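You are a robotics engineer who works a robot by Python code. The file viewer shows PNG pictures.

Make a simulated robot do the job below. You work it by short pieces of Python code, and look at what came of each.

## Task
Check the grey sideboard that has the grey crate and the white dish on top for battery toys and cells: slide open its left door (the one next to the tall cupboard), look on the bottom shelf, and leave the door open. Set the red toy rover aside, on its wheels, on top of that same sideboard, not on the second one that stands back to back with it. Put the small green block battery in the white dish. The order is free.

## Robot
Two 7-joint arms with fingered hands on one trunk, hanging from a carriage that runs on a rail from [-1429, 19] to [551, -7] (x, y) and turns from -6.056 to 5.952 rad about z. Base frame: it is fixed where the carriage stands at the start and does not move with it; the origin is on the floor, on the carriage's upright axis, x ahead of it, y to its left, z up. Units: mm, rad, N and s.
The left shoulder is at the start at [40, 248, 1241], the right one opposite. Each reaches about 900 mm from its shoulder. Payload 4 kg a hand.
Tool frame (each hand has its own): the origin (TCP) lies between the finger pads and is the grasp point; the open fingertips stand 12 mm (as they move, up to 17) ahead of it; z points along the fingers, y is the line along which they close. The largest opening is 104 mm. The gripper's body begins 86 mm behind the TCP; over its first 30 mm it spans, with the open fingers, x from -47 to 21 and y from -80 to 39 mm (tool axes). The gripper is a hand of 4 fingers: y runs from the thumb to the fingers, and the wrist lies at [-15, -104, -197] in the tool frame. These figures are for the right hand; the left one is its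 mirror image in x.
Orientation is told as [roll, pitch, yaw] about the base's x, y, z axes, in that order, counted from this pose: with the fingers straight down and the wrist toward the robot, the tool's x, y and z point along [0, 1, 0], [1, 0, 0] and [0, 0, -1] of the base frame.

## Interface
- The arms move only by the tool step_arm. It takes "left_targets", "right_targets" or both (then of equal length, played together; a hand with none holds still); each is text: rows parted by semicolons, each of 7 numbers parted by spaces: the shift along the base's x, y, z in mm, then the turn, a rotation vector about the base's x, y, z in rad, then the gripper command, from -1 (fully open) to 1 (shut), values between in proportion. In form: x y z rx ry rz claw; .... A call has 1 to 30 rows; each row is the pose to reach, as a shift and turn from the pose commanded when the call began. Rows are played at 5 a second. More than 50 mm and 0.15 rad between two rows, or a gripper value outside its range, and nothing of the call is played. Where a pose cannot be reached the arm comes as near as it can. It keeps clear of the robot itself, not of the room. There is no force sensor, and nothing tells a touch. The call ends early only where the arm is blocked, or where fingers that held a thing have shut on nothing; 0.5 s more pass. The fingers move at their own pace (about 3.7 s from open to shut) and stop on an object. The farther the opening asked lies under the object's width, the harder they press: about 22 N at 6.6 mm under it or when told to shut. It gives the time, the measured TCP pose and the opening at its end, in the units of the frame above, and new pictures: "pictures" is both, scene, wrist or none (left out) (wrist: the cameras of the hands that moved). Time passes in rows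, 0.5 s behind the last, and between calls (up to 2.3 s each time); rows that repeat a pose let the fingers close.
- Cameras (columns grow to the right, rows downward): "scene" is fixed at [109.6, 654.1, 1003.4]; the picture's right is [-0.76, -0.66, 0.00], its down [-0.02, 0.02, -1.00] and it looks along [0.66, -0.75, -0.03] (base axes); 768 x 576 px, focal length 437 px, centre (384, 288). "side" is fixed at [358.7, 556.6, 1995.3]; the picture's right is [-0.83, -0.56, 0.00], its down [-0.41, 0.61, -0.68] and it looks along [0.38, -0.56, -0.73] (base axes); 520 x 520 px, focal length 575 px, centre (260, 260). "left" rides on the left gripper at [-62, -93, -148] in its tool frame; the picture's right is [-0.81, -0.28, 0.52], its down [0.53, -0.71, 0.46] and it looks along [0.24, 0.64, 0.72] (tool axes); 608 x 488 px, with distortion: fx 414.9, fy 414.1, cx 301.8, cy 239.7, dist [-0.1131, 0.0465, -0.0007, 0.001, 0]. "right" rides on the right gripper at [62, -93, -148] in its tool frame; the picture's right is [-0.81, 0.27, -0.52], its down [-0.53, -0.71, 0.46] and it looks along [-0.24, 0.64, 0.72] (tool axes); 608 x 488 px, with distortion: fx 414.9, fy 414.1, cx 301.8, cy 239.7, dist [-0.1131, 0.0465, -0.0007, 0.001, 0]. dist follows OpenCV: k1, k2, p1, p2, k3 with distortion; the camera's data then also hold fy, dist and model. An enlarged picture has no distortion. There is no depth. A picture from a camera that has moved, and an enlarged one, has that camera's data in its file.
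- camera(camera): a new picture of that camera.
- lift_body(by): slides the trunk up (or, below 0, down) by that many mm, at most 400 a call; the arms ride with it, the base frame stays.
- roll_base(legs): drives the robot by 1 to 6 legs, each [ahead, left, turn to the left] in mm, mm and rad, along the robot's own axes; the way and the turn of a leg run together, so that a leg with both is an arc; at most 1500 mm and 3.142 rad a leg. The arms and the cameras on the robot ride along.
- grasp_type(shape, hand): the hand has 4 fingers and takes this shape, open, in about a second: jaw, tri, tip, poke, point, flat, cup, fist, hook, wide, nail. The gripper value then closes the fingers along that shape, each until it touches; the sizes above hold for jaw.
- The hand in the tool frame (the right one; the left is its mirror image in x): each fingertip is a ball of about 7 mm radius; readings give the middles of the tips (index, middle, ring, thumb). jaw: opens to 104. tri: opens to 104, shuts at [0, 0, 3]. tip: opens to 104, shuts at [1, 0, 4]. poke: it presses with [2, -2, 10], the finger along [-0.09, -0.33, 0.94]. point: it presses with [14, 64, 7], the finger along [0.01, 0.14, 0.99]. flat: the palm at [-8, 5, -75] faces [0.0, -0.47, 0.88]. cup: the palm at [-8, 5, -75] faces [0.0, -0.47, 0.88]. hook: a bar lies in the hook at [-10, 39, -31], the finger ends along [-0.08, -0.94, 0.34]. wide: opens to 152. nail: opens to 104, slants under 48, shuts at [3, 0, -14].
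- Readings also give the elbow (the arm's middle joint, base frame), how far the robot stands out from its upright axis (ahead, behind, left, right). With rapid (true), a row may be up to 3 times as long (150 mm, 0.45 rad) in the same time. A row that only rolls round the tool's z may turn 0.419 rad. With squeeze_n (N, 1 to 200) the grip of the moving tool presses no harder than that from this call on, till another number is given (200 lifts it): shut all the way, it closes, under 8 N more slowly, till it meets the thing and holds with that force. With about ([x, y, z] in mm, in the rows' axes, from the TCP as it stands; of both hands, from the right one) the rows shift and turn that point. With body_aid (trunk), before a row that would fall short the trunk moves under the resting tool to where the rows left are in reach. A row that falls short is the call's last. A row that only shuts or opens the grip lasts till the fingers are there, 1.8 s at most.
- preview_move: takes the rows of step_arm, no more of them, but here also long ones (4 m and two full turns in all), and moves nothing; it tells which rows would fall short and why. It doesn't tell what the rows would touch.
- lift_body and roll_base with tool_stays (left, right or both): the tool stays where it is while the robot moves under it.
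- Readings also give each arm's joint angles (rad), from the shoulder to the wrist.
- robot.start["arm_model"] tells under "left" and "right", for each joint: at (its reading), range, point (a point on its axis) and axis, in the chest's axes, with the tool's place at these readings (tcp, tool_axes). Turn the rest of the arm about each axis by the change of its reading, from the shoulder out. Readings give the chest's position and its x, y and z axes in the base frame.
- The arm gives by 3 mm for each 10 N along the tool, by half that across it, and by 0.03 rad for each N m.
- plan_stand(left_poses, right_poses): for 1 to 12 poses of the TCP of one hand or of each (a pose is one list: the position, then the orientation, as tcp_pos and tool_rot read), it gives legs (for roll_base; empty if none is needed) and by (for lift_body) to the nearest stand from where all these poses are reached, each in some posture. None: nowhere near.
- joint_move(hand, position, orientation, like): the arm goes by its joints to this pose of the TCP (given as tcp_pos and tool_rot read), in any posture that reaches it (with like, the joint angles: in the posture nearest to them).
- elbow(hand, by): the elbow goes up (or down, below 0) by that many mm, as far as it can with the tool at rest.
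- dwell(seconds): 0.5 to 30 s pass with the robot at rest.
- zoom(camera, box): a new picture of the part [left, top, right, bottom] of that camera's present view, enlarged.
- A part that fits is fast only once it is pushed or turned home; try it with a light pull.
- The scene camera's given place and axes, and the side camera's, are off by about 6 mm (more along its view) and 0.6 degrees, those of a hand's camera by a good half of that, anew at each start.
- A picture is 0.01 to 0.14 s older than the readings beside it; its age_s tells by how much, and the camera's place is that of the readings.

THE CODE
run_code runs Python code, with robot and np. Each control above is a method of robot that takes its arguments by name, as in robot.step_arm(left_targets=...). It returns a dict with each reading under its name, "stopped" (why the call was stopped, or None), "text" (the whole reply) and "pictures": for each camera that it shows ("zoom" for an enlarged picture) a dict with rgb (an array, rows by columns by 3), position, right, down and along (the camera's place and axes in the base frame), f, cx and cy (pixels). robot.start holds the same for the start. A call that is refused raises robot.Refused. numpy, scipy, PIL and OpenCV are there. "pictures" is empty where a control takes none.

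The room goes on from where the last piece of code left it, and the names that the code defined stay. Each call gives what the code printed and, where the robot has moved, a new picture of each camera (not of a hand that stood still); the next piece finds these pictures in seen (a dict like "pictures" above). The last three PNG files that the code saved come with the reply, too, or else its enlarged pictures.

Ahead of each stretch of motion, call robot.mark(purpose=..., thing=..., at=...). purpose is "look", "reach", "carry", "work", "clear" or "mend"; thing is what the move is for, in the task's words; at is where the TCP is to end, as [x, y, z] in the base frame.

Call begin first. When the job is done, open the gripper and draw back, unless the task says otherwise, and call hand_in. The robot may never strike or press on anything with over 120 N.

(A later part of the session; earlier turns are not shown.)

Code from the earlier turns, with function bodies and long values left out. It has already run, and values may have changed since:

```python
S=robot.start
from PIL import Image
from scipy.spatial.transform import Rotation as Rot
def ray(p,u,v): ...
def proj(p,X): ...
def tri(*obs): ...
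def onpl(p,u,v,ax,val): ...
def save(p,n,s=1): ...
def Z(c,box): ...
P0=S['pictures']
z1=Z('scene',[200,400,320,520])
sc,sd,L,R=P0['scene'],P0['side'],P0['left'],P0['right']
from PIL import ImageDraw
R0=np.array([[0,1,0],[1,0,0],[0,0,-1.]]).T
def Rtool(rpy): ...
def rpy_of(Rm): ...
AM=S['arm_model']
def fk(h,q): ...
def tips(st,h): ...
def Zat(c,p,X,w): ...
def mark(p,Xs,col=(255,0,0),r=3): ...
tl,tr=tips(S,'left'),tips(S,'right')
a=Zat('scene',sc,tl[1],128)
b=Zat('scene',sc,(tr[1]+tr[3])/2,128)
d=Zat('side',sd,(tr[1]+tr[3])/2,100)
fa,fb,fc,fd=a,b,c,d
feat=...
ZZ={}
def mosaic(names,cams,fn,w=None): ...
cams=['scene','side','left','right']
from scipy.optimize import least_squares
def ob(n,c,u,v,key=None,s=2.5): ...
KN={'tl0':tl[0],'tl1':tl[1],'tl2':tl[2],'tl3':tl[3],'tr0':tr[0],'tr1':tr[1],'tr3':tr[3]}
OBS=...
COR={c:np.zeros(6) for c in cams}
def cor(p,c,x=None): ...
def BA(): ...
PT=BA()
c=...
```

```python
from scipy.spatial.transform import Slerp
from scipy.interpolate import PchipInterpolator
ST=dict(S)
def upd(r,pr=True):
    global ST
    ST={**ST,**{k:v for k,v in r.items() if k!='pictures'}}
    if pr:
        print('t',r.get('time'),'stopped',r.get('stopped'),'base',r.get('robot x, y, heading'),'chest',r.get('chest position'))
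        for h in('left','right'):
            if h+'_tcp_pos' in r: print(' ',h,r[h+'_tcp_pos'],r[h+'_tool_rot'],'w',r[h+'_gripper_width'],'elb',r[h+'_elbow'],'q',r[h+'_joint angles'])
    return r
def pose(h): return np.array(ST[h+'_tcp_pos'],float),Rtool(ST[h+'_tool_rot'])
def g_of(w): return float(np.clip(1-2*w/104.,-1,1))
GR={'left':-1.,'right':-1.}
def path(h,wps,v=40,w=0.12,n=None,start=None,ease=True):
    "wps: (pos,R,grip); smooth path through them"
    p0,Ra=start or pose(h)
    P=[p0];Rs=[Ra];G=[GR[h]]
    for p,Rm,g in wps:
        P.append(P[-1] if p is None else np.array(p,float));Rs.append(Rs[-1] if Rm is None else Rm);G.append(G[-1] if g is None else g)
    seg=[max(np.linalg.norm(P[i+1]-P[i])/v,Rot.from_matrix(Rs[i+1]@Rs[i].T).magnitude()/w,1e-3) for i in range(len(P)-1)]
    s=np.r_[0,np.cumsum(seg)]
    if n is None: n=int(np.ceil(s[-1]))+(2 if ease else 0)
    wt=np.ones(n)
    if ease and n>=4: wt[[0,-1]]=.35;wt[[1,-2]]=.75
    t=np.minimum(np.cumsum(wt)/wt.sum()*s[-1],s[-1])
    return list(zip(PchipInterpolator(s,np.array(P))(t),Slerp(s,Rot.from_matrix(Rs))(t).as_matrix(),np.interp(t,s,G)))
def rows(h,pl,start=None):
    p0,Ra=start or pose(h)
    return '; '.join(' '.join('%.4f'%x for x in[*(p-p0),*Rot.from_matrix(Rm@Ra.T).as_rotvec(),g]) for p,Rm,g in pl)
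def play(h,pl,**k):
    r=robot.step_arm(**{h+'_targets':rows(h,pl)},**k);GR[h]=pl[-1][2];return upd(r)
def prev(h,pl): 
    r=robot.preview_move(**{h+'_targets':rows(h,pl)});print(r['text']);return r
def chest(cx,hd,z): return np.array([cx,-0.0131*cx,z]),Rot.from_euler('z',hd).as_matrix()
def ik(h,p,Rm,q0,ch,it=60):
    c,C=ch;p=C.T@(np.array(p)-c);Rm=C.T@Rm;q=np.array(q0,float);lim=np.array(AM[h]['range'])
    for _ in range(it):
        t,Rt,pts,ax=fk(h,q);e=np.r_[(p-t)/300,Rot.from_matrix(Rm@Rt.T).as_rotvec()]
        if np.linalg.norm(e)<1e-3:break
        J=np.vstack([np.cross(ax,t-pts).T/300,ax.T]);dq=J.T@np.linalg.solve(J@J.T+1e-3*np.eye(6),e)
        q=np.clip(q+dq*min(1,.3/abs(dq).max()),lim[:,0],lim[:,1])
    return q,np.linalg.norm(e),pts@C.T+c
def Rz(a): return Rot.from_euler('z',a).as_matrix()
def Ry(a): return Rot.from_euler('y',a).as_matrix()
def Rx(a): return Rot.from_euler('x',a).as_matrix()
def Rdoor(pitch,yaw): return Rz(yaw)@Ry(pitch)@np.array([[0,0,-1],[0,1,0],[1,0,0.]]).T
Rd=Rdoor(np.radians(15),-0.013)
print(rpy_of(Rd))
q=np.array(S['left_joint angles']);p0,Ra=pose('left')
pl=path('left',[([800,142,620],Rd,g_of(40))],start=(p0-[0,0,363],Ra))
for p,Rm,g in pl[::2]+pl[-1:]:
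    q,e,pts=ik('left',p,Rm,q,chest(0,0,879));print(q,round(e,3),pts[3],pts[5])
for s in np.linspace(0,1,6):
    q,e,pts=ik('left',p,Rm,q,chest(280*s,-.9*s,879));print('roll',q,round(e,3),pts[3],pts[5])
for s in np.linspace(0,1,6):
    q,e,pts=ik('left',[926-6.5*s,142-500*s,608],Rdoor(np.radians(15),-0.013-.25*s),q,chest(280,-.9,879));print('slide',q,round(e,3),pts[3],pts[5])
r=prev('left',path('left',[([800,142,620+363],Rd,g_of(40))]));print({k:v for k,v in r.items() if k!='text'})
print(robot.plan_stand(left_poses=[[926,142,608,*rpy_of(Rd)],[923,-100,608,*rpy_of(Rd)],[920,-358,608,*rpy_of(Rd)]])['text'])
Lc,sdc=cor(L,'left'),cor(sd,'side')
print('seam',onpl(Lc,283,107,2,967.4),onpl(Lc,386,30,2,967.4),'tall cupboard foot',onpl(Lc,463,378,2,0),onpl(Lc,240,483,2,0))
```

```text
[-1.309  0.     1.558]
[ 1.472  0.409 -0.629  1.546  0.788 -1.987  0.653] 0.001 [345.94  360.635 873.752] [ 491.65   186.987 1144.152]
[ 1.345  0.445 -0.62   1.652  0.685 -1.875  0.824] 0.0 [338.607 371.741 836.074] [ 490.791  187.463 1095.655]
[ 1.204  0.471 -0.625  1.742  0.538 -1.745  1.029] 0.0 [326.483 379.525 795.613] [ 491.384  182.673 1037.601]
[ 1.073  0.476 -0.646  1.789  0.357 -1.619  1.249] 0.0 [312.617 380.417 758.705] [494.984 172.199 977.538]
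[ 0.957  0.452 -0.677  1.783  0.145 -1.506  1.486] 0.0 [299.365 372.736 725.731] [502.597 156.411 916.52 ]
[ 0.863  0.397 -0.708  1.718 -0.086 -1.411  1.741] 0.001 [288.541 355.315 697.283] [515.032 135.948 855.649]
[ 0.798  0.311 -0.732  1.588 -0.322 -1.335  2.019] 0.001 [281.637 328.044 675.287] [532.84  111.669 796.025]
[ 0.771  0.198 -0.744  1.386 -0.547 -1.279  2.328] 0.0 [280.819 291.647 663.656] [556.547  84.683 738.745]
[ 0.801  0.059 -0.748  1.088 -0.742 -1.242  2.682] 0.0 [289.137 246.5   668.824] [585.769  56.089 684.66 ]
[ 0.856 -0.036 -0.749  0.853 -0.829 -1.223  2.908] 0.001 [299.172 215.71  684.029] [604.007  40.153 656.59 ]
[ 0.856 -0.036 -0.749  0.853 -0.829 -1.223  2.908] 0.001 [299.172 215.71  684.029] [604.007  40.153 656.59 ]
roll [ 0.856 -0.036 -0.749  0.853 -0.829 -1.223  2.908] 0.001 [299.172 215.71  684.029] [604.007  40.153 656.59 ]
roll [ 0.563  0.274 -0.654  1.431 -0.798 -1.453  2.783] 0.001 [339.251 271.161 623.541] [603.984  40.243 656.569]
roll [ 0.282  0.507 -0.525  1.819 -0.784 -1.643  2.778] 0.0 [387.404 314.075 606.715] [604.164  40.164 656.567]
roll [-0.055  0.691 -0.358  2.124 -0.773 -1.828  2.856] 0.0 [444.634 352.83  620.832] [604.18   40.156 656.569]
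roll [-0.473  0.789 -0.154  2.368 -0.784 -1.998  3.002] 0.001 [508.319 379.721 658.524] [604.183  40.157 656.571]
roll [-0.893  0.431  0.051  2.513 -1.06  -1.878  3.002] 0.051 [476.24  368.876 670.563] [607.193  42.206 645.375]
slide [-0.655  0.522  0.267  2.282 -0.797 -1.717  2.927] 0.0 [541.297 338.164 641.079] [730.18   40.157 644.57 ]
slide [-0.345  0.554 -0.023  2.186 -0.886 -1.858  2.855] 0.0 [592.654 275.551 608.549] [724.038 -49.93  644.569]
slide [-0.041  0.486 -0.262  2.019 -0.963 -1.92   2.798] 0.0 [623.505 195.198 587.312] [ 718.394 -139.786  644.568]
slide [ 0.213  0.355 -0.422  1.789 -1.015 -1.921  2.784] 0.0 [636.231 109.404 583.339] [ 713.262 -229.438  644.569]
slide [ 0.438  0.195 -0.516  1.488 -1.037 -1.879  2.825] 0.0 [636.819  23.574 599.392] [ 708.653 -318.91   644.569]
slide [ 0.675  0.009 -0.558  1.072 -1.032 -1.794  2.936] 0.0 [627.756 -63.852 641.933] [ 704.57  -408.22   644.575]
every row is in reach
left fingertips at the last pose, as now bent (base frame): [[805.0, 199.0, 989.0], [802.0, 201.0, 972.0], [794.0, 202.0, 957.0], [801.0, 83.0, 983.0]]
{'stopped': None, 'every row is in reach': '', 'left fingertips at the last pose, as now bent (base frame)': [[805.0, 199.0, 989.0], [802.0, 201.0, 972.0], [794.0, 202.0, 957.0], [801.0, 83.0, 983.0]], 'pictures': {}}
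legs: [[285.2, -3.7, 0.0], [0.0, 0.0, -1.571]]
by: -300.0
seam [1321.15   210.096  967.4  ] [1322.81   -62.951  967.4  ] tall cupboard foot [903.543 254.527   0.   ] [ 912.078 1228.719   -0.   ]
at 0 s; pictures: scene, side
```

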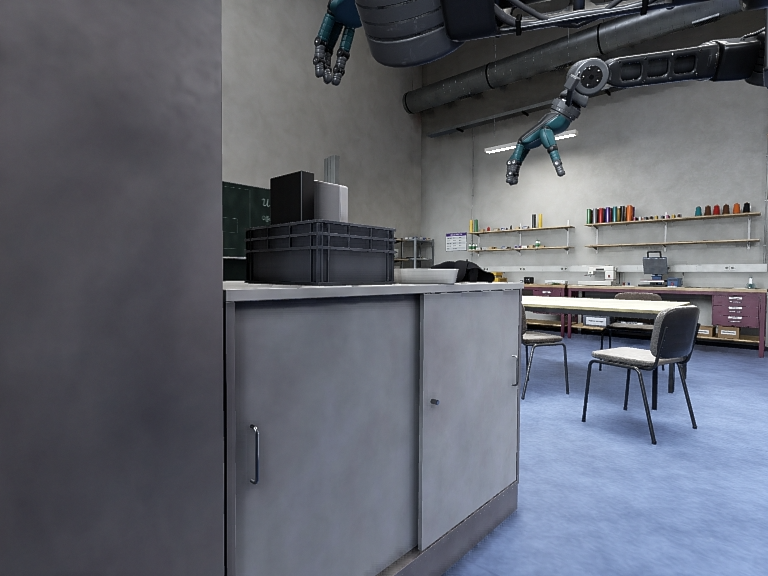

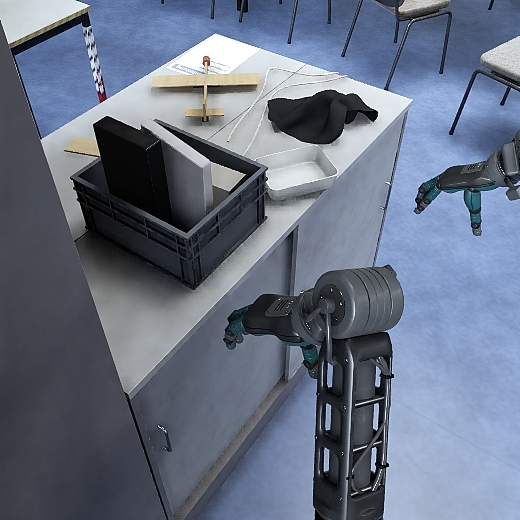

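```python
def Rdoor2(pitch,yaw): return Rz(yaw)@Ry(pitch)@np.array([[0,0,1],[0,-1,0],[1,0,0.]]).T
Rd=Rdoor2(np.radians(10),-0.013)
q=np.array(S['left_joint angles']);p0,Ra=pose('left')
pl=path('left',[([800,142,620],Rd,g_of(40))],start=(p0-[0,0,363],Ra))
for p,Rm,g in pl[::2]+pl[-1:]:
    q,e,pts=ik('left',p,Rm,q,chest(0,0,879));print(q,round(e,3),pts[3],pts[5])
qa=q
for cx,hd in[(200,-.6),(220,-.4)]:
  q=qa
  for s in np.linspace(0,1,4):
    q,e,pts=ik('left',p,Rm,q,chest(cx*s,hd*s,879));print('roll',q,round(e,3),pts[3],pts[5])
  for s in np.linspace(0,1,6):
    q,e,pts=ik('left',[926-6.5*s,142-500*s,600],Rd,q,chest(cx,hd,879));print('slide',q,round(e,3),pts[3],pts[5])
print('right')
q=np.array(S['right_joint angles']);p0,Ra=pose('right');Rd=Rdoor(np.radians(10),-0.013)
pl=path('right',[([850,142,600],Rd,g_of(40))],start=(p0+[220,0,-363],Ra))
for p,Rm,g in pl[::3]+pl[-1:]:
    q,e,pts=ik('right',p,Rm,q,chest(220,0,879));print(q,round(e,3),pts[3],pts[5])
for s in np.linspace(0,1,6):
    q,e,pts=ik('right',[926-6.5*s,142-500*s,600],Rd,q,chest(220,0,879));print('slide',q,round(e,3),pts[3],pts[5])
```

```text
[ 1.482  0.41  -0.645  1.541  0.796 -1.98   0.593] 0.001 [345.92  360.782 876.378] [ 492.155  184.115 1144.529]
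[ 1.4    0.462 -0.7    1.63   0.743 -1.825  0.468] 0.0 [339.006 375.067 851.224] [ 493.396  176.133 1098.388]
[ 1.305  0.521 -0.761  1.71   0.674 -1.628  0.328] 0.0 [327.579 391.548 824.005] [ 496.002  171.752 1042.693]
[ 1.214  0.579 -0.822  1.758  0.598 -1.407  0.191] 0.0 [313.366 407.061 799.553] [501.115 172.589 984.687]
[ 1.131  0.629 -0.884  1.766  0.519 -1.165  0.052] 0.0 [298.354 420.033 778.964] [509.731 178.418 925.398]
[ 1.063  0.665 -0.948  1.727  0.447 -0.903 -0.091] 0.0 [285.399 428.751 762.971] [522.664 188.738 865.925]
[ 1.021  0.679 -1.021  1.635  0.395 -0.626 -0.244] 0.0 [277.744 431.773 752.267] [540.494 202.806 807.378]
[ 1.024  0.67  -1.126  1.486  0.379 -0.335 -0.408] 0.001 [278.837 428.145 749.16 ] [563.543 219.722 750.834]
[ 1.089  0.627 -1.304  1.268  0.391 -0.023 -0.546] 0.0 [292.12  414.625 756.457] [591.937 238.335 697.023]
[ 1.13   0.574 -1.41   1.11   0.368  0.156 -0.581] 0.0 [303.536 398.881 760.174] [609.618 248.869 669.012]
[ 1.13   0.574 -1.41   1.11   0.368  0.156 -0.581] 0.0 [303.536 398.881 760.174] [609.618 248.869 669.012]
roll [ 1.13   0.574 -1.41   1.11   0.368  0.156 -0.581] 0.0 [303.536 398.881 760.174] [609.618 248.869 669.012]
roll [ 0.55   0.956 -0.8    1.665  0.304 -0.069 -0.721] 0.0 [328.459 456.908 715.368] [609.657 248.868 669.024]
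roll [-0.365  0.988  0.052  2.052  0.11  -0.142 -0.642] 0.001 [340.893 475.136 702.372] [609.634 248.928 669.076]
roll [-0.987  0.653  0.55   2.332  0.028 -0.075 -0.677] 0.0 [332.889 461.612 720.38 ] [609.664 248.873 669.021]
slide [-0.63   0.921  0.366  1.935  0.1   -0.021 -0.605] 0.0 [450.78  447.77  710.531] [735.663 248.876 649.025]
slide [-0.284  0.823  0.066  1.956  0.018 -0.239 -0.669] 0.0 [481.995 395.227 659.974] [734.365 148.875 649.022]
slide [ 0.011  0.654 -0.18   1.889 -0.092 -0.399 -0.722] 0.0 [509.639 320.253 618.449] [733.065  48.875 649.021]
slide [ 0.232  0.433 -0.331  1.735 -0.222 -0.483 -0.764] 0.0 [525.166 229.765 595.005] [731.763 -51.125 649.022]
slide [ 0.41   0.187 -0.393  1.492 -0.389 -0.486 -0.767] 0.0 [527.9   132.864 595.941] [ 730.464 -151.124  649.023]
slide [ 0.595 -0.084 -0.344  1.128 -0.664 -0.401 -0.676] 0.0 [521.128  33.126 628.248] [ 729.157 -251.109  649.033]
roll [ 1.13   0.574 -1.41   1.11   0.368  0.156 -0.581] 0.0 [303.536 398.881 760.174] [609.618 248.869 669.012]
roll [ 0.665  0.897 -0.925  1.629  0.323 -0.065 -0.735] 0.0 [327.769 455.811 716.064] [609.662 248.872 669.018]
roll [-0.033  0.999 -0.292  2.005  0.138 -0.167 -0.674] 0.0 [343.894 479.501 695.062] [609.663 248.874 669.022]
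roll [-0.699  0.842  0.245  2.299 -0.004 -0.167 -0.661] 0.0 [346.14  481.64  698.626] [609.664 248.876 669.024]
slide [-0.178  1.002 -0.11   1.885  0.084 -0.075 -0.602] 0.0 [458.016 460.862 698.668] [735.651 248.835 649.037]
slide [ 0.09   0.815 -0.35   1.879 -0.002 -0.273 -0.661] 0.0 [488.397 401.837 652.395] [734.363 148.876 649.021]
slide [ 0.275  0.575 -0.498  1.787 -0.106 -0.407 -0.722] 0.0 [511.515 321.564 616.52 ] [733.064  48.875 649.022]
slide [ 0.408  0.309 -0.572  1.606 -0.242 -0.465 -0.756] 0.0 [522.411 228.78  600.821] [731.764 -51.125 649.022]
slide [ 0.527  0.028 -0.575  1.328 -0.433 -0.44  -0.736] 0.0 [521.582 130.731 611.26 ] [ 730.464 -151.122  649.024]
slide [ 0.692 -0.301 -0.418  0.881 -0.851 -0.31  -0.553] 0.0 [511.423  26.263 661.124] [ 729.168 -251.114  649.031]
right
[-0.216  2.215  0.436  1.974  1.77  -0.933  0.718] 0.0 [ 331.302 -502.74  1073.65 ] [ 638.538 -330.055 1054.525]
[-0.32   2.416  0.45   2.128  1.389 -0.696  1.004] 0.0 [ 365.421 -456.54  1109.148] [ 625.34  -248.101  992.634]
[-0.578  2.566  0.609  2.186  0.818 -0.773  1.342] 0.001 [ 435.108 -413.128 1101.181] [ 614.957 -169.964  919.228]
[-1.084  2.566  0.966  2.124  0.414 -1.054  1.127] 0.001 [ 520.864 -406.694  997.405] [ 612.037 -102.795  842.757]
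[-1.152  2.566  0.957  2.014  0.089 -1.103  1.061] 0.511 [ 528.339 -406.825  979.117] [ 646.173 -113.026  822.97 ]
[-1.152  2.566  0.903  1.928 -0.185 -1.144  0.975] 1.032 [ 528.388 -407.659  977.675] [ 674.867 -132.437  812.199]
[-1.152  2.566  0.873  1.872 -0.347 -1.163  0.875] 1.369 [ 528.39  -408.135  976.909] [ 692.496 -145.543  807.497]
[-1.152  2.566  0.873  1.872 -0.347 -1.163  0.875] 1.369 [ 528.39  -408.135  976.909] [ 692.496 -145.543  807.497]
slide [-1.152  2.566  0.868  1.684 -0.388 -1.003  0.957] 1.484 [ 528.389 -408.226  976.767] [ 748.21  -177.54   824.949]
slide [-1.152  2.566  0.765  1.668 -0.555 -0.884  1.103] 1.09 [ 528.251 -410.04   974.179] [ 750.8   -203.214  794.509]
slide [-1.152  2.566  0.631  1.648 -0.77  -0.819  1.31 ] 0.731 [ 527.765 -412.668  971.077] [ 750.153 -239.964  758.23 ]
slide [-1.152  2.566  0.461  1.61  -1.011 -0.826  1.566] 0.429 [ 526.653 -416.408  967.604] [ 746.163 -294.106  719.723]
slide [-1.152  2.566  0.258  1.534 -1.222 -0.915  1.832] 0.23 [ 524.655 -421.281  964.311] [ 740.512 -370.05   689.779]
slide [-1.152  2.566  0.053  1.393 -1.353 -1.067  2.071] 0.204 [ 521.961 -426.499  962.032] [ 740.232 -461.765  686.895]
at 0 s; pictures: none, as the robot has not moved
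```

```python
Rd=Rdoor2(np.radians(5),-0.013)
robot.mark(purpose='reach',thing='handle of the left door',at=[926,142,597])
upd(robot.lift_body(by=-360))
r=play('left',path('left',[([820,143,600],Rd,g_of(42))]))
print(ST['left_fingertips'])
```

```text
t 4.8 stopped None base [-1.2, -0.7, -0.003] chest [-0.3, -0.3, 880.6]
  left [596.3, 170.9, 961.2] [-0.001, 0.0, 0.0] w 103.7 elb [346.6, 360.5, 883.8] q [1.503, 0.396, -0.634, 1.517, 0.803, -2.011, 0.618]
  right [524.4, -325.9, 869.8] [0.0, 0.001, -0.001] w 103.9 elb [105.7, -505.8, 1071.1] q [-0.201, 2.192, 0.433, 1.944, 1.806, -0.972, 0.688]
t 9.3 stopped None base [-1.2, -0.7, -0.003] chest [0.1, -1.2, 881.5]
  left [820.3, 142.0, 599.8] [1.484, 0.002, -1.583] w 43.3 elb [300.5, 353.1, 712.1] q [0.946, 0.408, -1.054, 0.887, -0.206, 0.297, -0.363]
  right [523.5, -325.0, 868.2] [0.0, 0.001, -0.001] w 103.9 elb [105.7, -505.8, 1071.1] q [-0.201, 2.192, 0.433, 1.944, 1.806, -0.972, 0.688]
[[-5.5, 28.4, 4.5], [11.5, 27.5, 4.0], [27.5, 28.5, 0.0], [-0.2, -29.4, 2.9]]
at 9 s; pictures: scene, right, left, side
```

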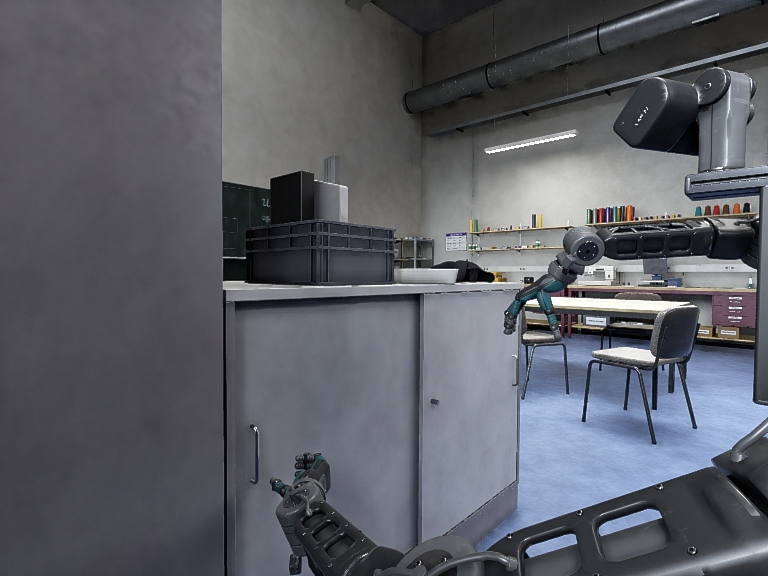

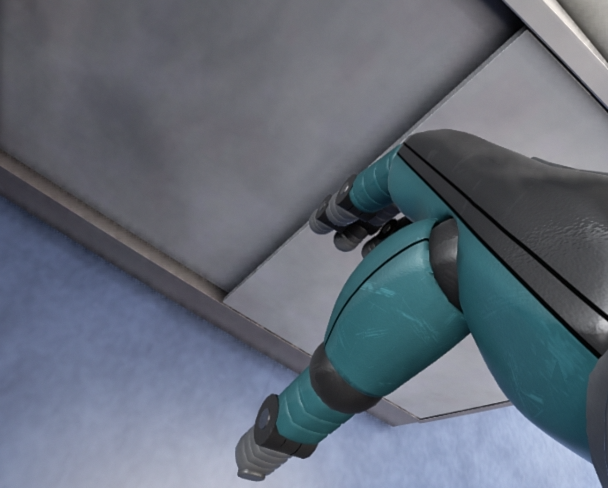

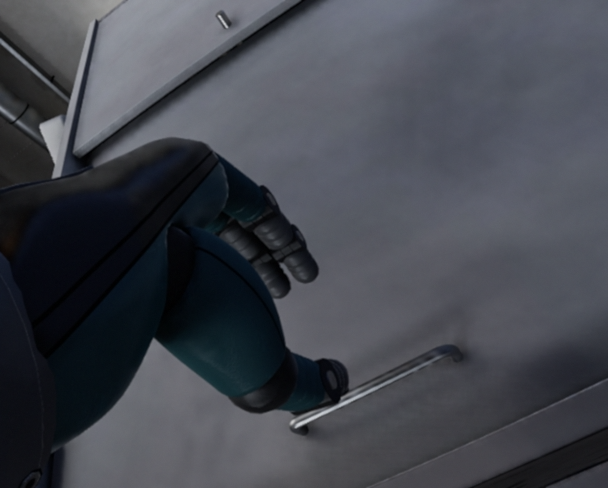

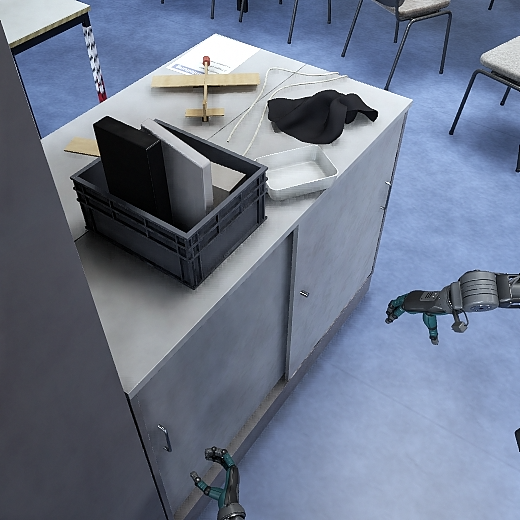

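```python
P1=dict(seen);S1=dict(ST)
def gam(a,g=.6): return (255*(a/255.)**g).astype(np.uint8)
za=Z('left',[270,290,480,460]);zac=cor(za,'left')
t1=tips(ST,'left')
save(gam(mark(zac,[PT['hT'],PT['hB'],[924.3,142.5,570],[924.3,142.5,610],[924.3,142.5,645],*t1])),'a.png')
zb=Z('scene',[230,410,358,506]);zc=Z('side',[140,410,250,520])
save(gam(mark(cor(zb,'scene'),[PT['hT'],PT['hB'],*t1])),'b.png');save(gam(mark(cor(zc,'side'),[PT['hT'],PT['hB'],*t1])),'c.png')
print(proj(cor(P1['left'],'left'),PT['lock']))
```

```text
[218.226  10.782]
at 9 s; pictures: a.png, b.png, c.png
```

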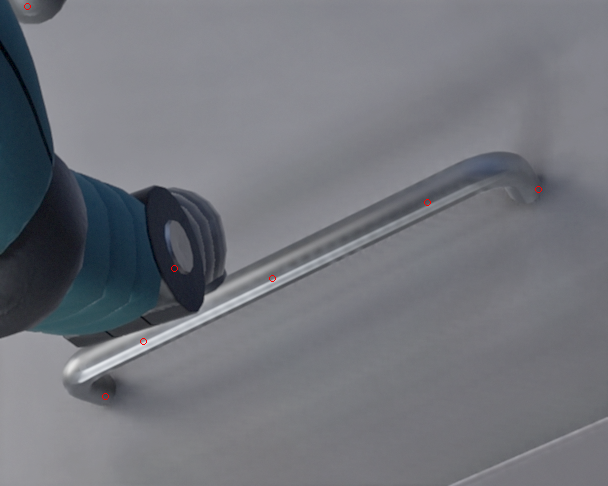

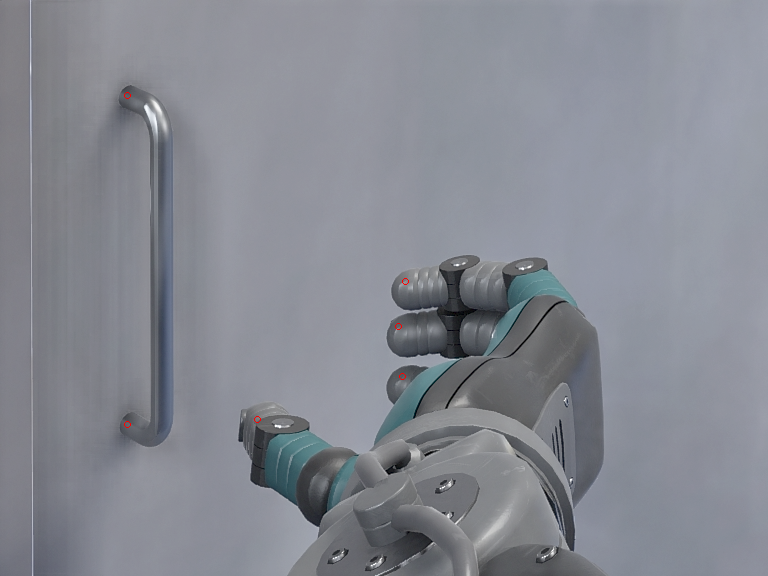

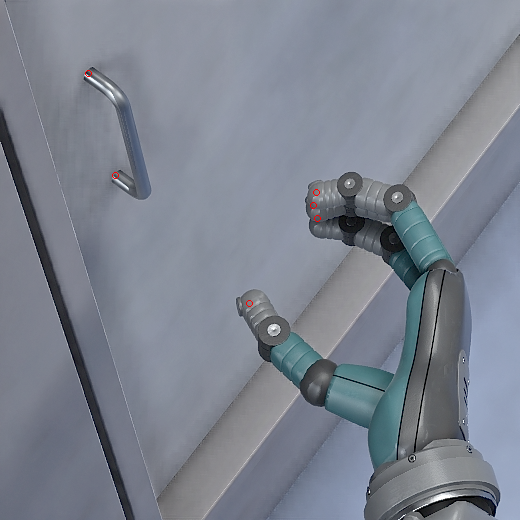

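```python
KN.update({'u0':t1[0],'u1':t1[1],'u2':t1[2],'u3':t1[3]})
OBS+=[('hT','left',za,101,389,4),('hB','left',za,524,186,4),('u0','scene',zb,405,386,4),('u1','scene',zb,404,335,4),('u2','scene',zb,409,289,4),('u2','side',zc,319,194,4),('u3','side',zc,253,303,4),('lock','left',P1['left'],219,13,1.5)]
PT=BA()
print(tri((cor(za,'left'),272,273),(cor(zb,'scene'),162,265)))
upd(robot.roll_base(legs=[[205,-3,0],[0,0,-0.6]],tool_stays='left'))
```

```text
scene [-3.872  1.558  1.323] [-0.395 -0.504 -0.45 ]
side [-5.244  4.937  4.22 ] [ 0.197  0.014 -0.13 ]
left [ 0.877  1.329 -4.479] [ 0.352 -0.612  0.026]
right [-1.299  0.704  0.02 ] [ 0.054  0.123 -0.28 ]
corner [909.716 219.374 968.831] [1.082 0.82  0.857]
cornerR [  891.928 -1113.825   968.732] [2.801 4.412 0.953]
cornerU [910.044 219.747 945.671] [1.124 0.832 0.945]
crateLB [971.096 -63.856 971.673] [1.09  0.898 0.826]
crateLT [ 971.107  -63.515 1138.701] [1.227 1.038 0.864]
crateRB [ 965.988 -362.38   971.77 ] [1.372 1.218 0.876]
crateRT [ 965.917 -362.377 1138.694] [1.498 1.189 0.869]
doorB [ 909.873 -433.526  133.972] [2.202 2.372 2.858]
hB [948.211 142.023 549.561] [1.241 0.936 0.965]
hT [948.328 141.936 669.56 ] [1.196 0.917 0.882]
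lock [ 885.211 -476.687  599.826] [1.499 1.71  1.531]
rms 0.46402297901642503 2.1352677308231436
(array([932.006, 139.189, 611.722]), [0.6, 0.6])
t 18.9 stopped None base [201.8, -3.9, -0.619] chest [203.8, -2.6, 881.8]
  left [821.9, 125.8, 598.5] [1.483, 0.0, -1.611] w 43.2 elb [346.3, 435.7, 685.5] q [-0.848, 0.578, 0.45, 2.208, -0.391, 0.038, -0.417]
  right [440.9, -571.8, 867.8] [0.002, 0.0, -0.621] w 103.9 elb [-3.0, -476.8, 1070.2] q [-0.201, 2.19, 0.433, 1.944, 1.806, -0.972, 0.688]
at 19 s; pictures: scene, right, left, side
```

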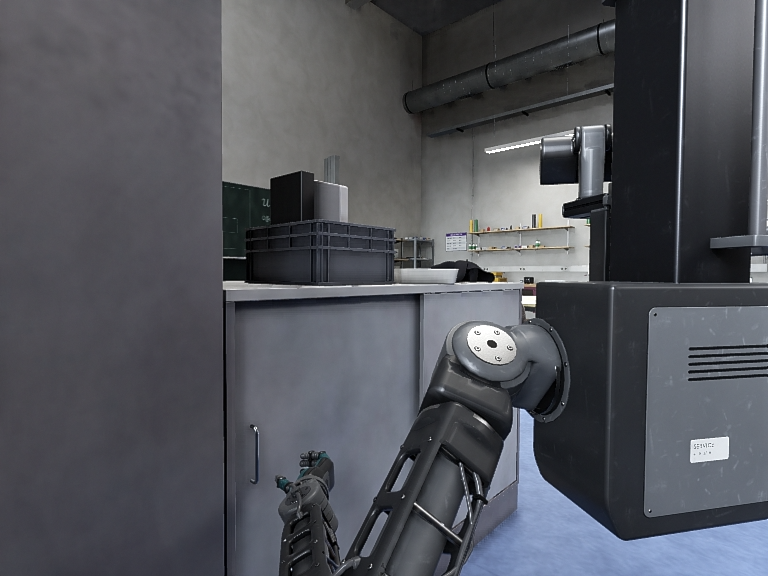

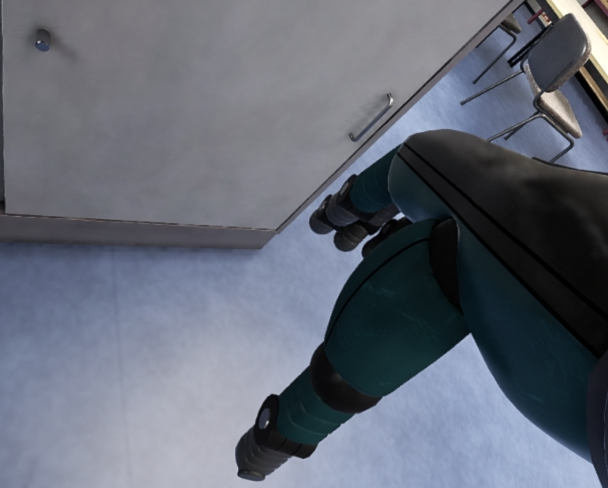

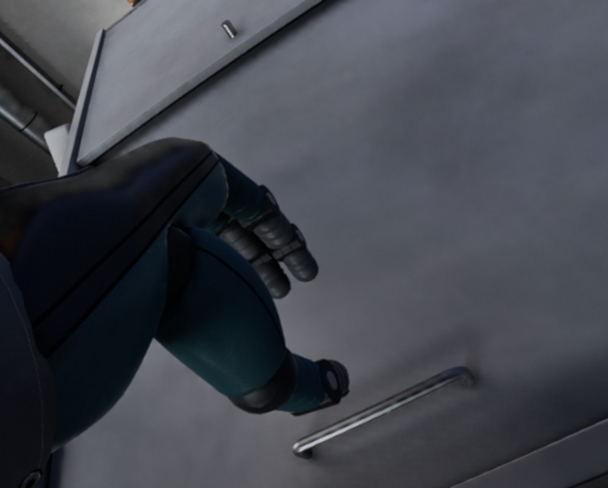

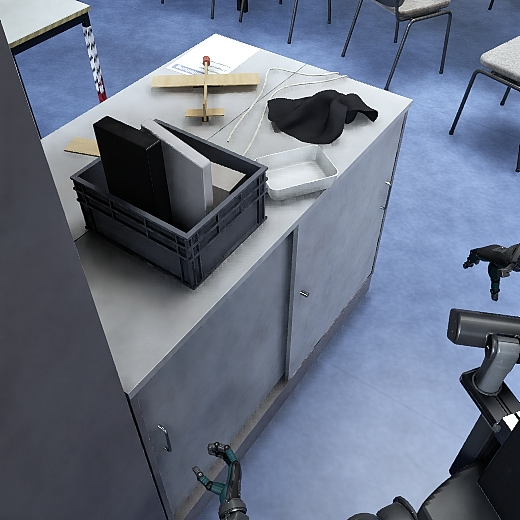

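```python
za2=Z('left',[280,310,490,480]);t2=tips(ST,'left')
save(gam(mark(cor(za2,'left'),[PT['hT'],PT['hB'],[925,142,570],[925,142,610],[925,142,645]])),'a.png')
zc2=Z('side',[140,410,250,520]);save(gam(mark(cor(zc2,'side'),[PT['hT'],PT['hB'],[925,142,610],*t2])),'c.png')
prev('left',path('left',[([927,142,599],Rd,None),([920.4,-368,599],Rd,None)]))
```

```text
every row is in reach
left fingertips at the last pose, as now bent (base frame): [[925.0, -395.0, 593.0], [926.0, -395.0, 610.0], [923.0, -395.0, 626.0], [925.0, -338.0, 599.0]]
at 19 s; pictures: scene, side, a.png, c.png
```

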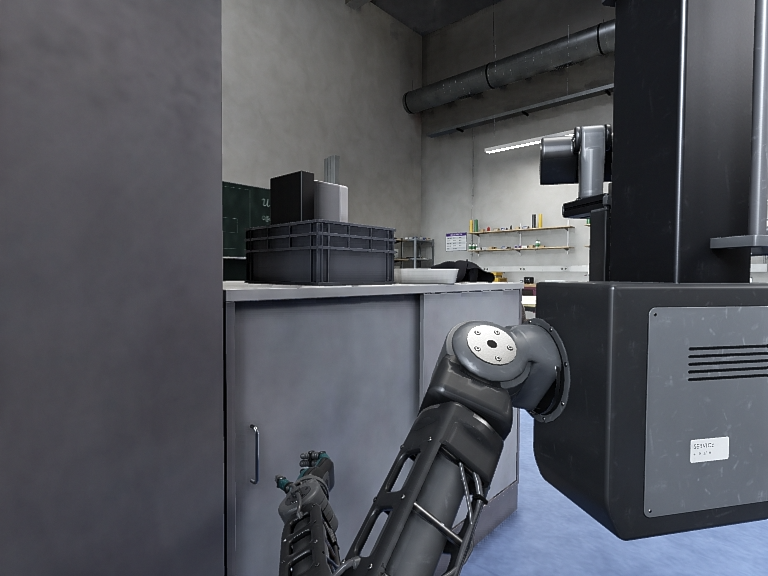

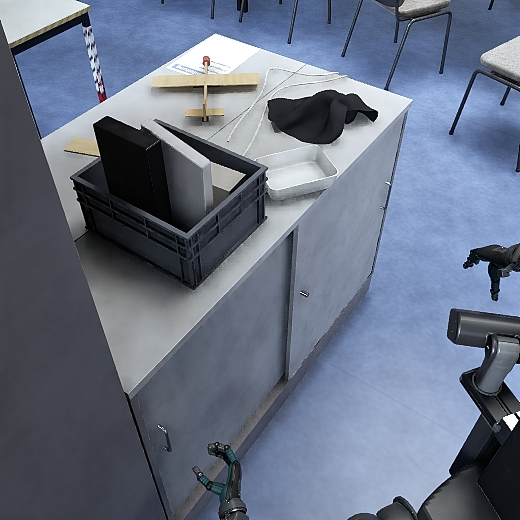

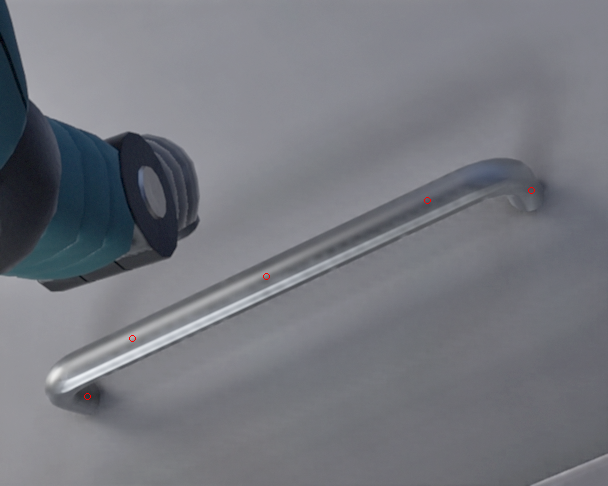

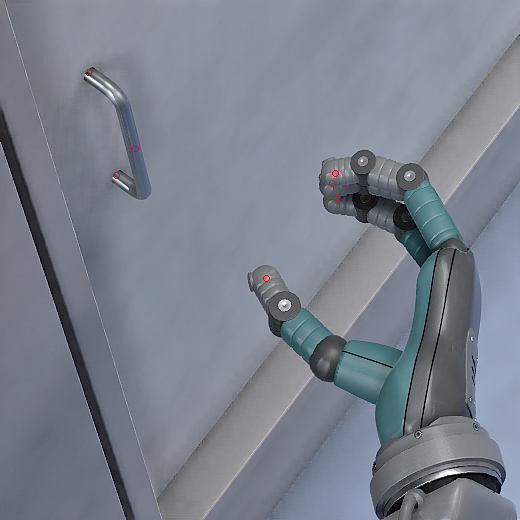

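```python
pl=path('left',[([885,142,599],Rd,g_of(32)),([927,142,599],Rd,g_of(30))],v=20)
pl+=[(pl[-1][0],Rd,1.0)]
r=play('left',pl);print(ST['left_fingertips'])
za=Z('left',[230,210,440,380]);save(gam(za['rgb']),'a.png');zc=Z('side',[125,395,235,505]);save(gam(zc['rgb']),'c.png')
```

```text
t 22.8 stopped None base [201.9, -3.9, -0.619] chest [205.1, -2.9, 879.9]
  left [931.5, 141.9, 598.7] [1.485, 0.002, -1.586] w 0.0 elb [437.0, 430.7, 683.0] q [-0.604, 0.792, 0.387, 1.913, -0.321, 0.058, -0.339]
  right [442.6, -573.0, 867.6] [0.002, 0.0, -0.621] w 103.9 elb [-3.0, -476.8, 1070.2] q [-0.201, 2.192, 0.433, 1.944, 1.806, -0.972, 0.688]
[[-4.2, 5.1, 4.2], [9.9, 6.3, 3.1], [28.7, 6.8, 0.4], [0.0, -7.1, 2.3]]
at 23 s; pictures: scene, left, side, a.png, c.png
```

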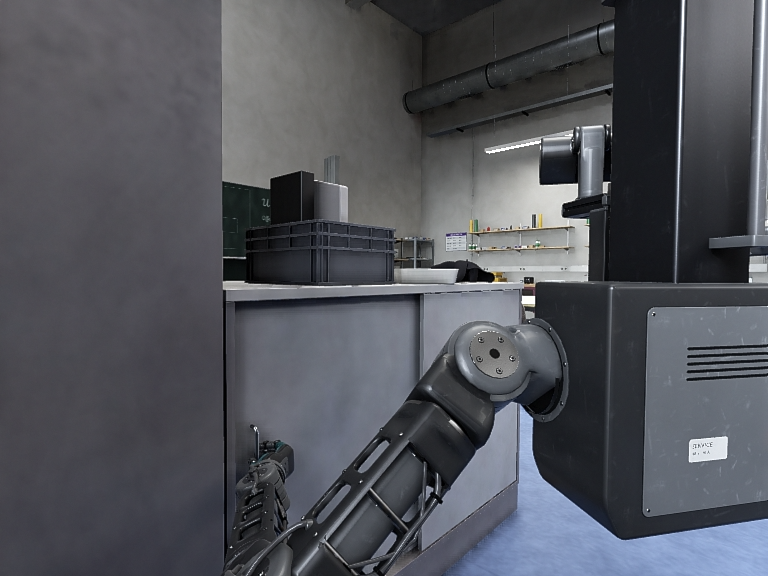

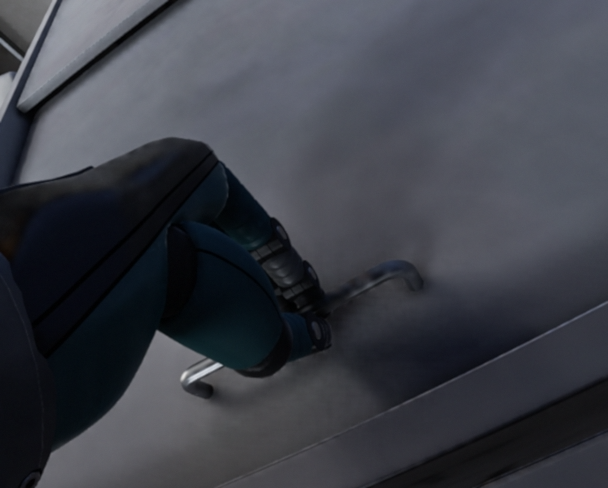

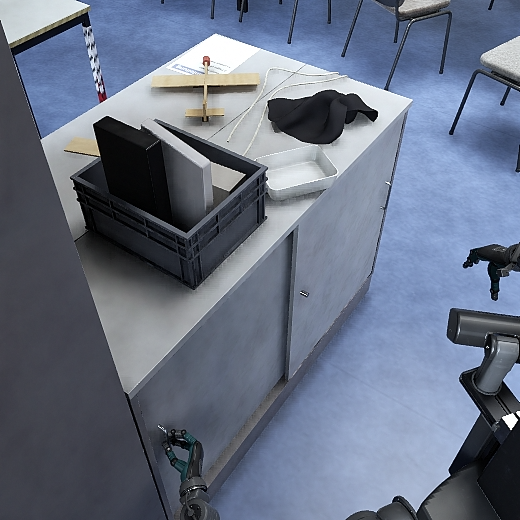

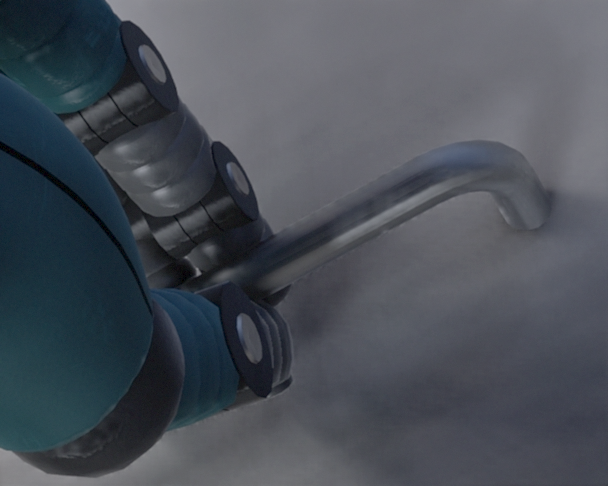

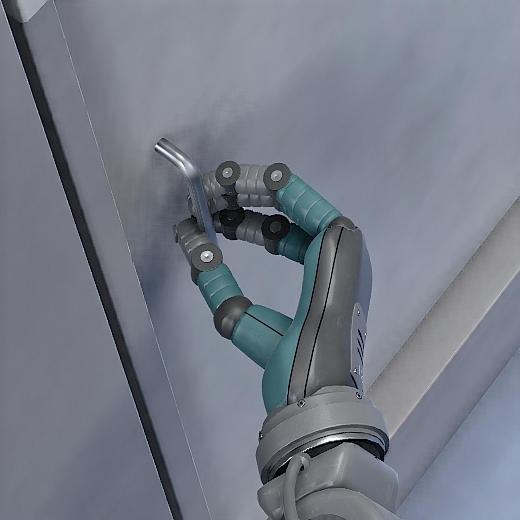

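```python
p0,Ra=pose('left');dirn=np.array([-0.0131,-1,0])
st=np.array([3,6,10,15,20]+[23]*14+[20,17,15,13,11,10,9,8,6,4,2],float);st=np.cumsum(st)*490/st.sum()
robot.mark(purpose='work',thing='left door of the sideboard',at=list(p0+dirn*490))
r=play('left',[(p0+dirn*s,Ra,1.0) for s in st]);print(ST['left_fingertips'])
zc=Z('side',[130,310,340,520]);save(gam(zc['rgb']),'c.png');zb=Z('scene',[200,380,460,575]);save(gam(zb['rgb']),'b.png')
```

```text
t 29.2 stopped None base [201.9, -3.9, -0.619] chest [205.9, -0.2, 881.0]
  left [927.5, -339.6, 598.5] [1.484, 0.004, -1.58] w 0.0 elb [562.2, 72.1, 628.4] q [0.613, 0.119, -0.588, 1.178, -0.833, -0.473, -0.278]
  right [443.6, -572.3, 867.5] [0.003, 0.0, -0.621] w 103.9 elb [-4.8, -474.4, 1066.8] q [-0.201, 2.192, 0.433, 1.946, 1.805, -0.972, 0.688]
[[-4.0, 2.8, 4.0], [11.0, 2.3, 2.7], [27.1, 2.4, -0.9], [0.0, -7.1, 2.3]]
at 29 s; pictures: scene, left, side, c.png, b.png
```

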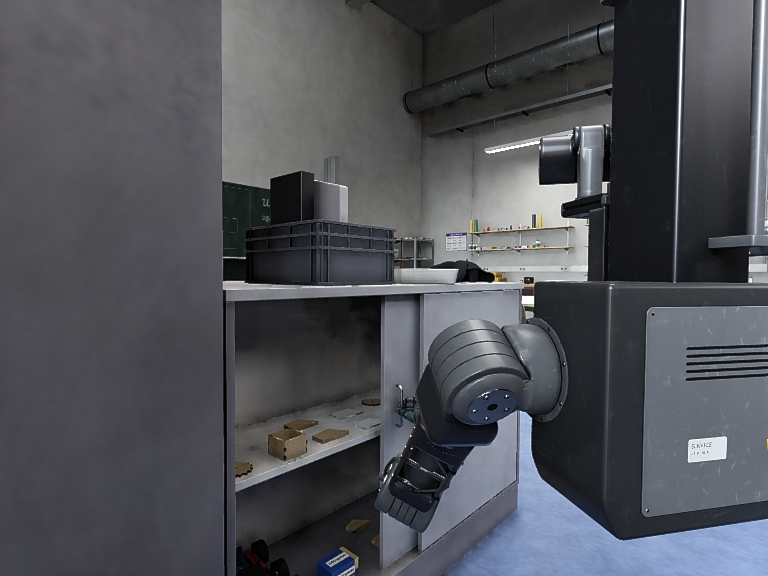

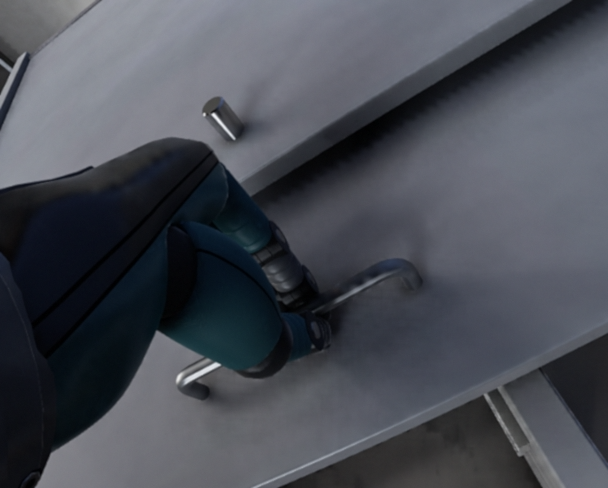

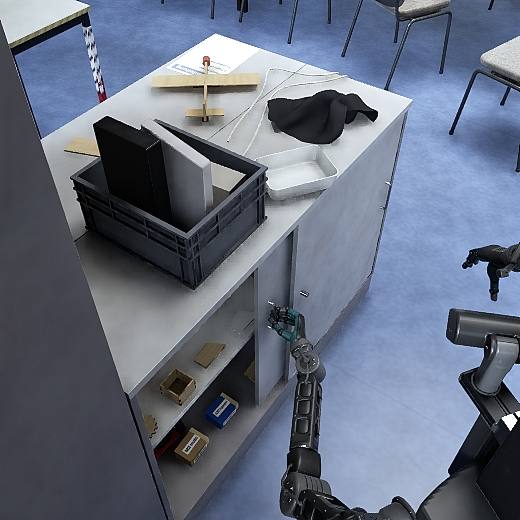

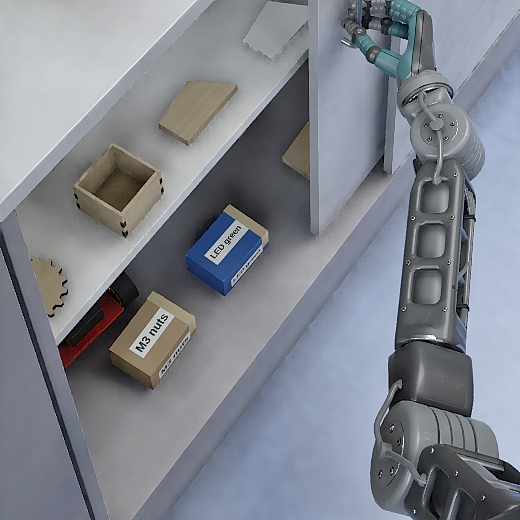

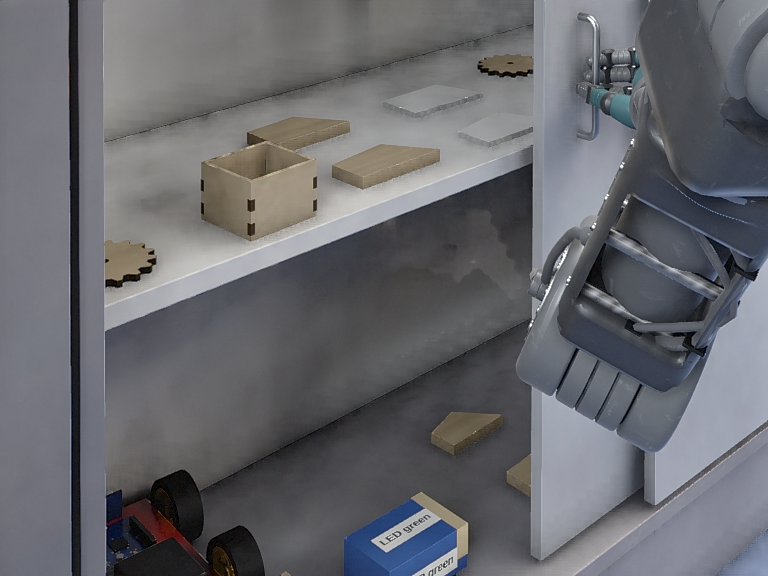

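```python
P2=dict(seen);S2=dict(ST)
zbc,zcc=cor(zb,'scene'),cor(zc,'side')
print('door corner',tri((zbc,540,560),(zcc,318,236)))
print('wood box bottom corner',tri((zbc,251,240),(zcc,125,239)))
print('LED top corners',tri((zbc,344,538),(zcc,185,252)),tri((zbc,422,491),(zcc,230,204)),tri((zbc,468,522),(zcc,268,232)))
zs=tri((zbc,251,240),(zcc,125,239))[0][2]
print('shelf front',onpl(zbc,106,306,2,zs),onpl(zbc,531,147,2,zs),onpl(zcc,54,335,2,zs))
xs=onpl(zbc,106,306,2,zs)[0];print('under',onpl(zbc,106,331,0,xs))
print('back',onpl(zbc,205,488,2,132),onpl(zbc,530,320,2,132),onpl(zbc,106,141,2,zs))
ra=Z('scene',[228,504,324,576]);rb=Z('side',[145,395,235,485]);rc=Z('side',[190,365,280,455])
save(gam(ra['rgb'],.5),'a.png');save(gam(rb['rgb'],.5),'b.png',1.5);save(gam(rc['rgb'],.5),'c.png',1.5)
```

```text
door corner (array([ 943.227, -287.479,  134.333]), [0.1, 0.1])
wood box bottom corner (array([992.388,  23.505, 541.67 ]), [0.7, 0.7])
LED top corners (array([1072.73 , -145.243,  169.268]), [0.5, 0.5]) (array([1063.296, -239.491,  175.655]), [0.1, 0.1]) (array([ 991.029, -233.159,  178.212]), [0.4, 0.4])
shelf front [976.345 163.01  541.67 ] [ 966.382 -295.276  541.67 ] [982.628 154.824 541.67 ]
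under [976.345 163.077 522.914]
back [1291.202 -132.87   132.   ] [1279.941 -645.395  132.   ] [1292.061  -17.829  541.67 ]
at 29 s; pictures: a.png, b.png, c.png
```

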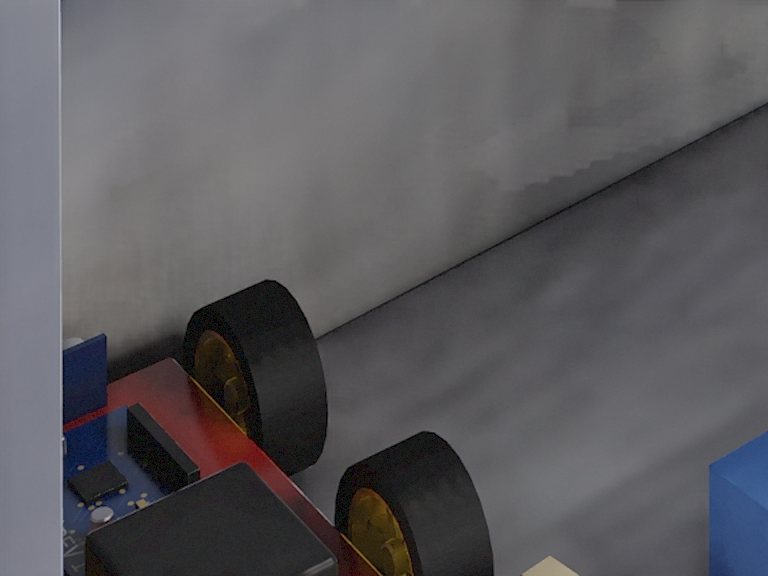

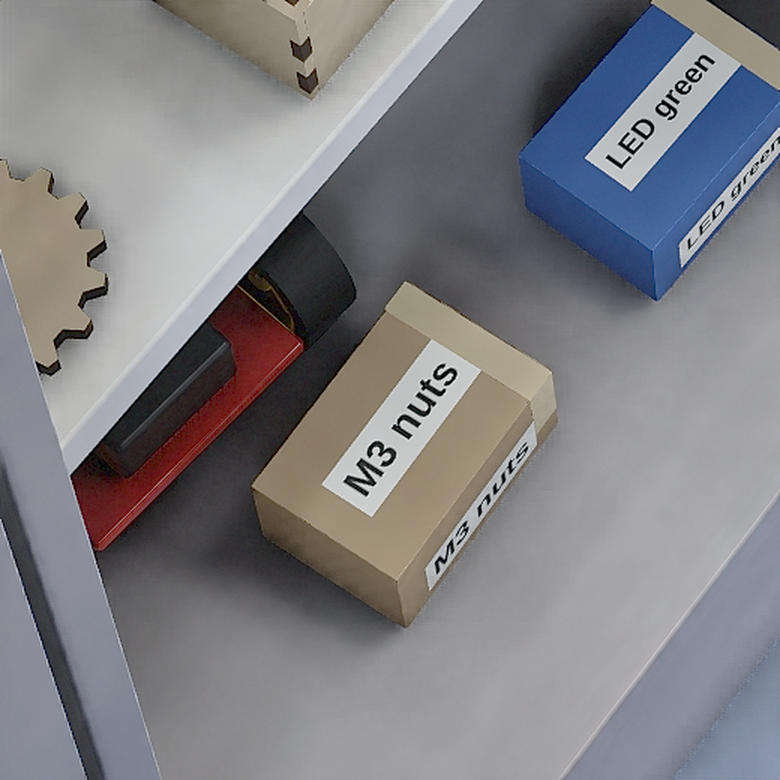

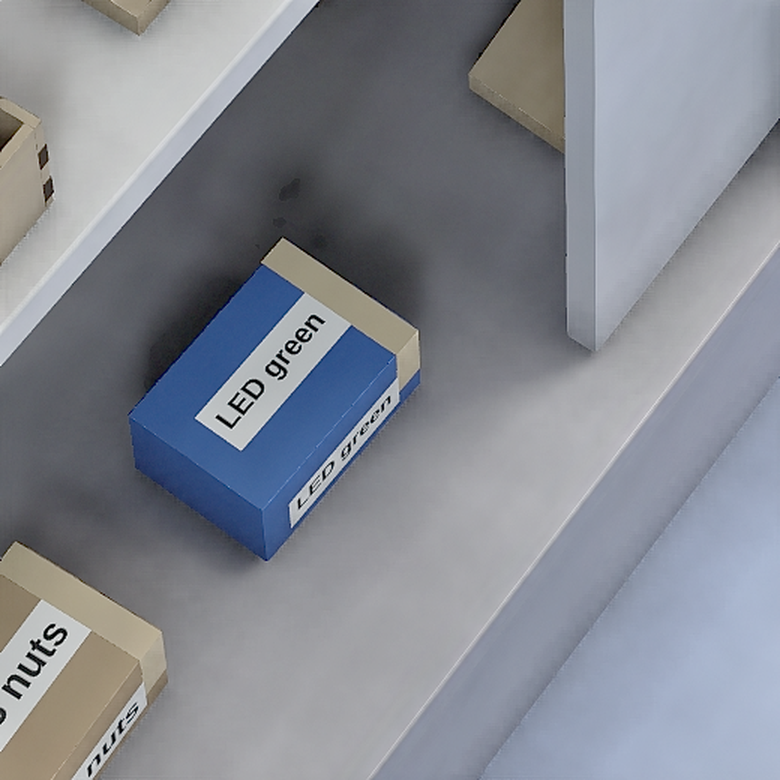

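```python
rac,rbc,rcc=cor(ra,'scene'),cor(rb,'side'),cor(rc,'side')
k=1/1.5
print('M3 far right top',tri((rac,551,555),(rbc,408*k,281*k)))
for u,v in[(408,281),(552,373),(398,580),(252,488)]: print(' M3',onpl(rbc,u*k,v*k,2,177))
print(' M3 foot',onpl(rbc,405*k,628*k,2,132))
print('black block right near top',tri((rac,336,559),(rbc,229*k,341*k)))
for z in(165,175,185): print(z,'deck',onpl(rbc,303*k,342*k,2,z),onpl(rbc,99*k,544*k,2,z),onpl(rac,173,357,2,z),onpl(rac,360,560,2,z))
for z in(195,205): print(z,'block',onpl(rac,244,463,2,z),onpl(rac,88,533,2,z),onpl(rbc,120*k,448*k,2,z),onpl(rbc,229*k,341*k,2,z))
```

```text
M3 far right top (array([1069.598,  -72.867,  175.144]), [0.2, 0.2])
 M3 [1068.743  -72.423  177.   ]
 M3 [998.712 -73.895 177.   ]
 M3 [995.802  23.963 177.   ]
 M3 [1064.339   27.106  177.   ]
 M3 foot [997.401  23.878 132.   ]
black block right near top (array([1104.916,   -9.758,  189.854]), [0.2, 0.2])
165 deck [1091.121  -33.46   165.   ] [1102.533   73.35   165.   ] [1276.637  -53.186  165.   ] [1128.579  -35.568  165.   ]
175 deck [1087.127  -30.205  175.   ] [1098.477   76.019  175.   ] [1262.735  -44.715  175.   ] [1116.447  -27.308  175.   ]
185 deck [1083.133  -26.95   185.   ] [1094.42    78.688  185.   ] [1248.834  -36.244  185.   ] [1104.315  -19.047  185.   ]
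195 block [1164.167  -12.308  195.   ] [1171.725   43.13   195.   ] [1108.83    48.388  195.   ] [1102.875   -7.987  195.   ]
205 block [1151.143   -4.029  205.   ] [1158.607   50.723  205.   ] [1104.67    51.241  205.   ] [1098.749   -4.82   205.   ]
at 29 s; pictures: none, as the robot has not moved
```

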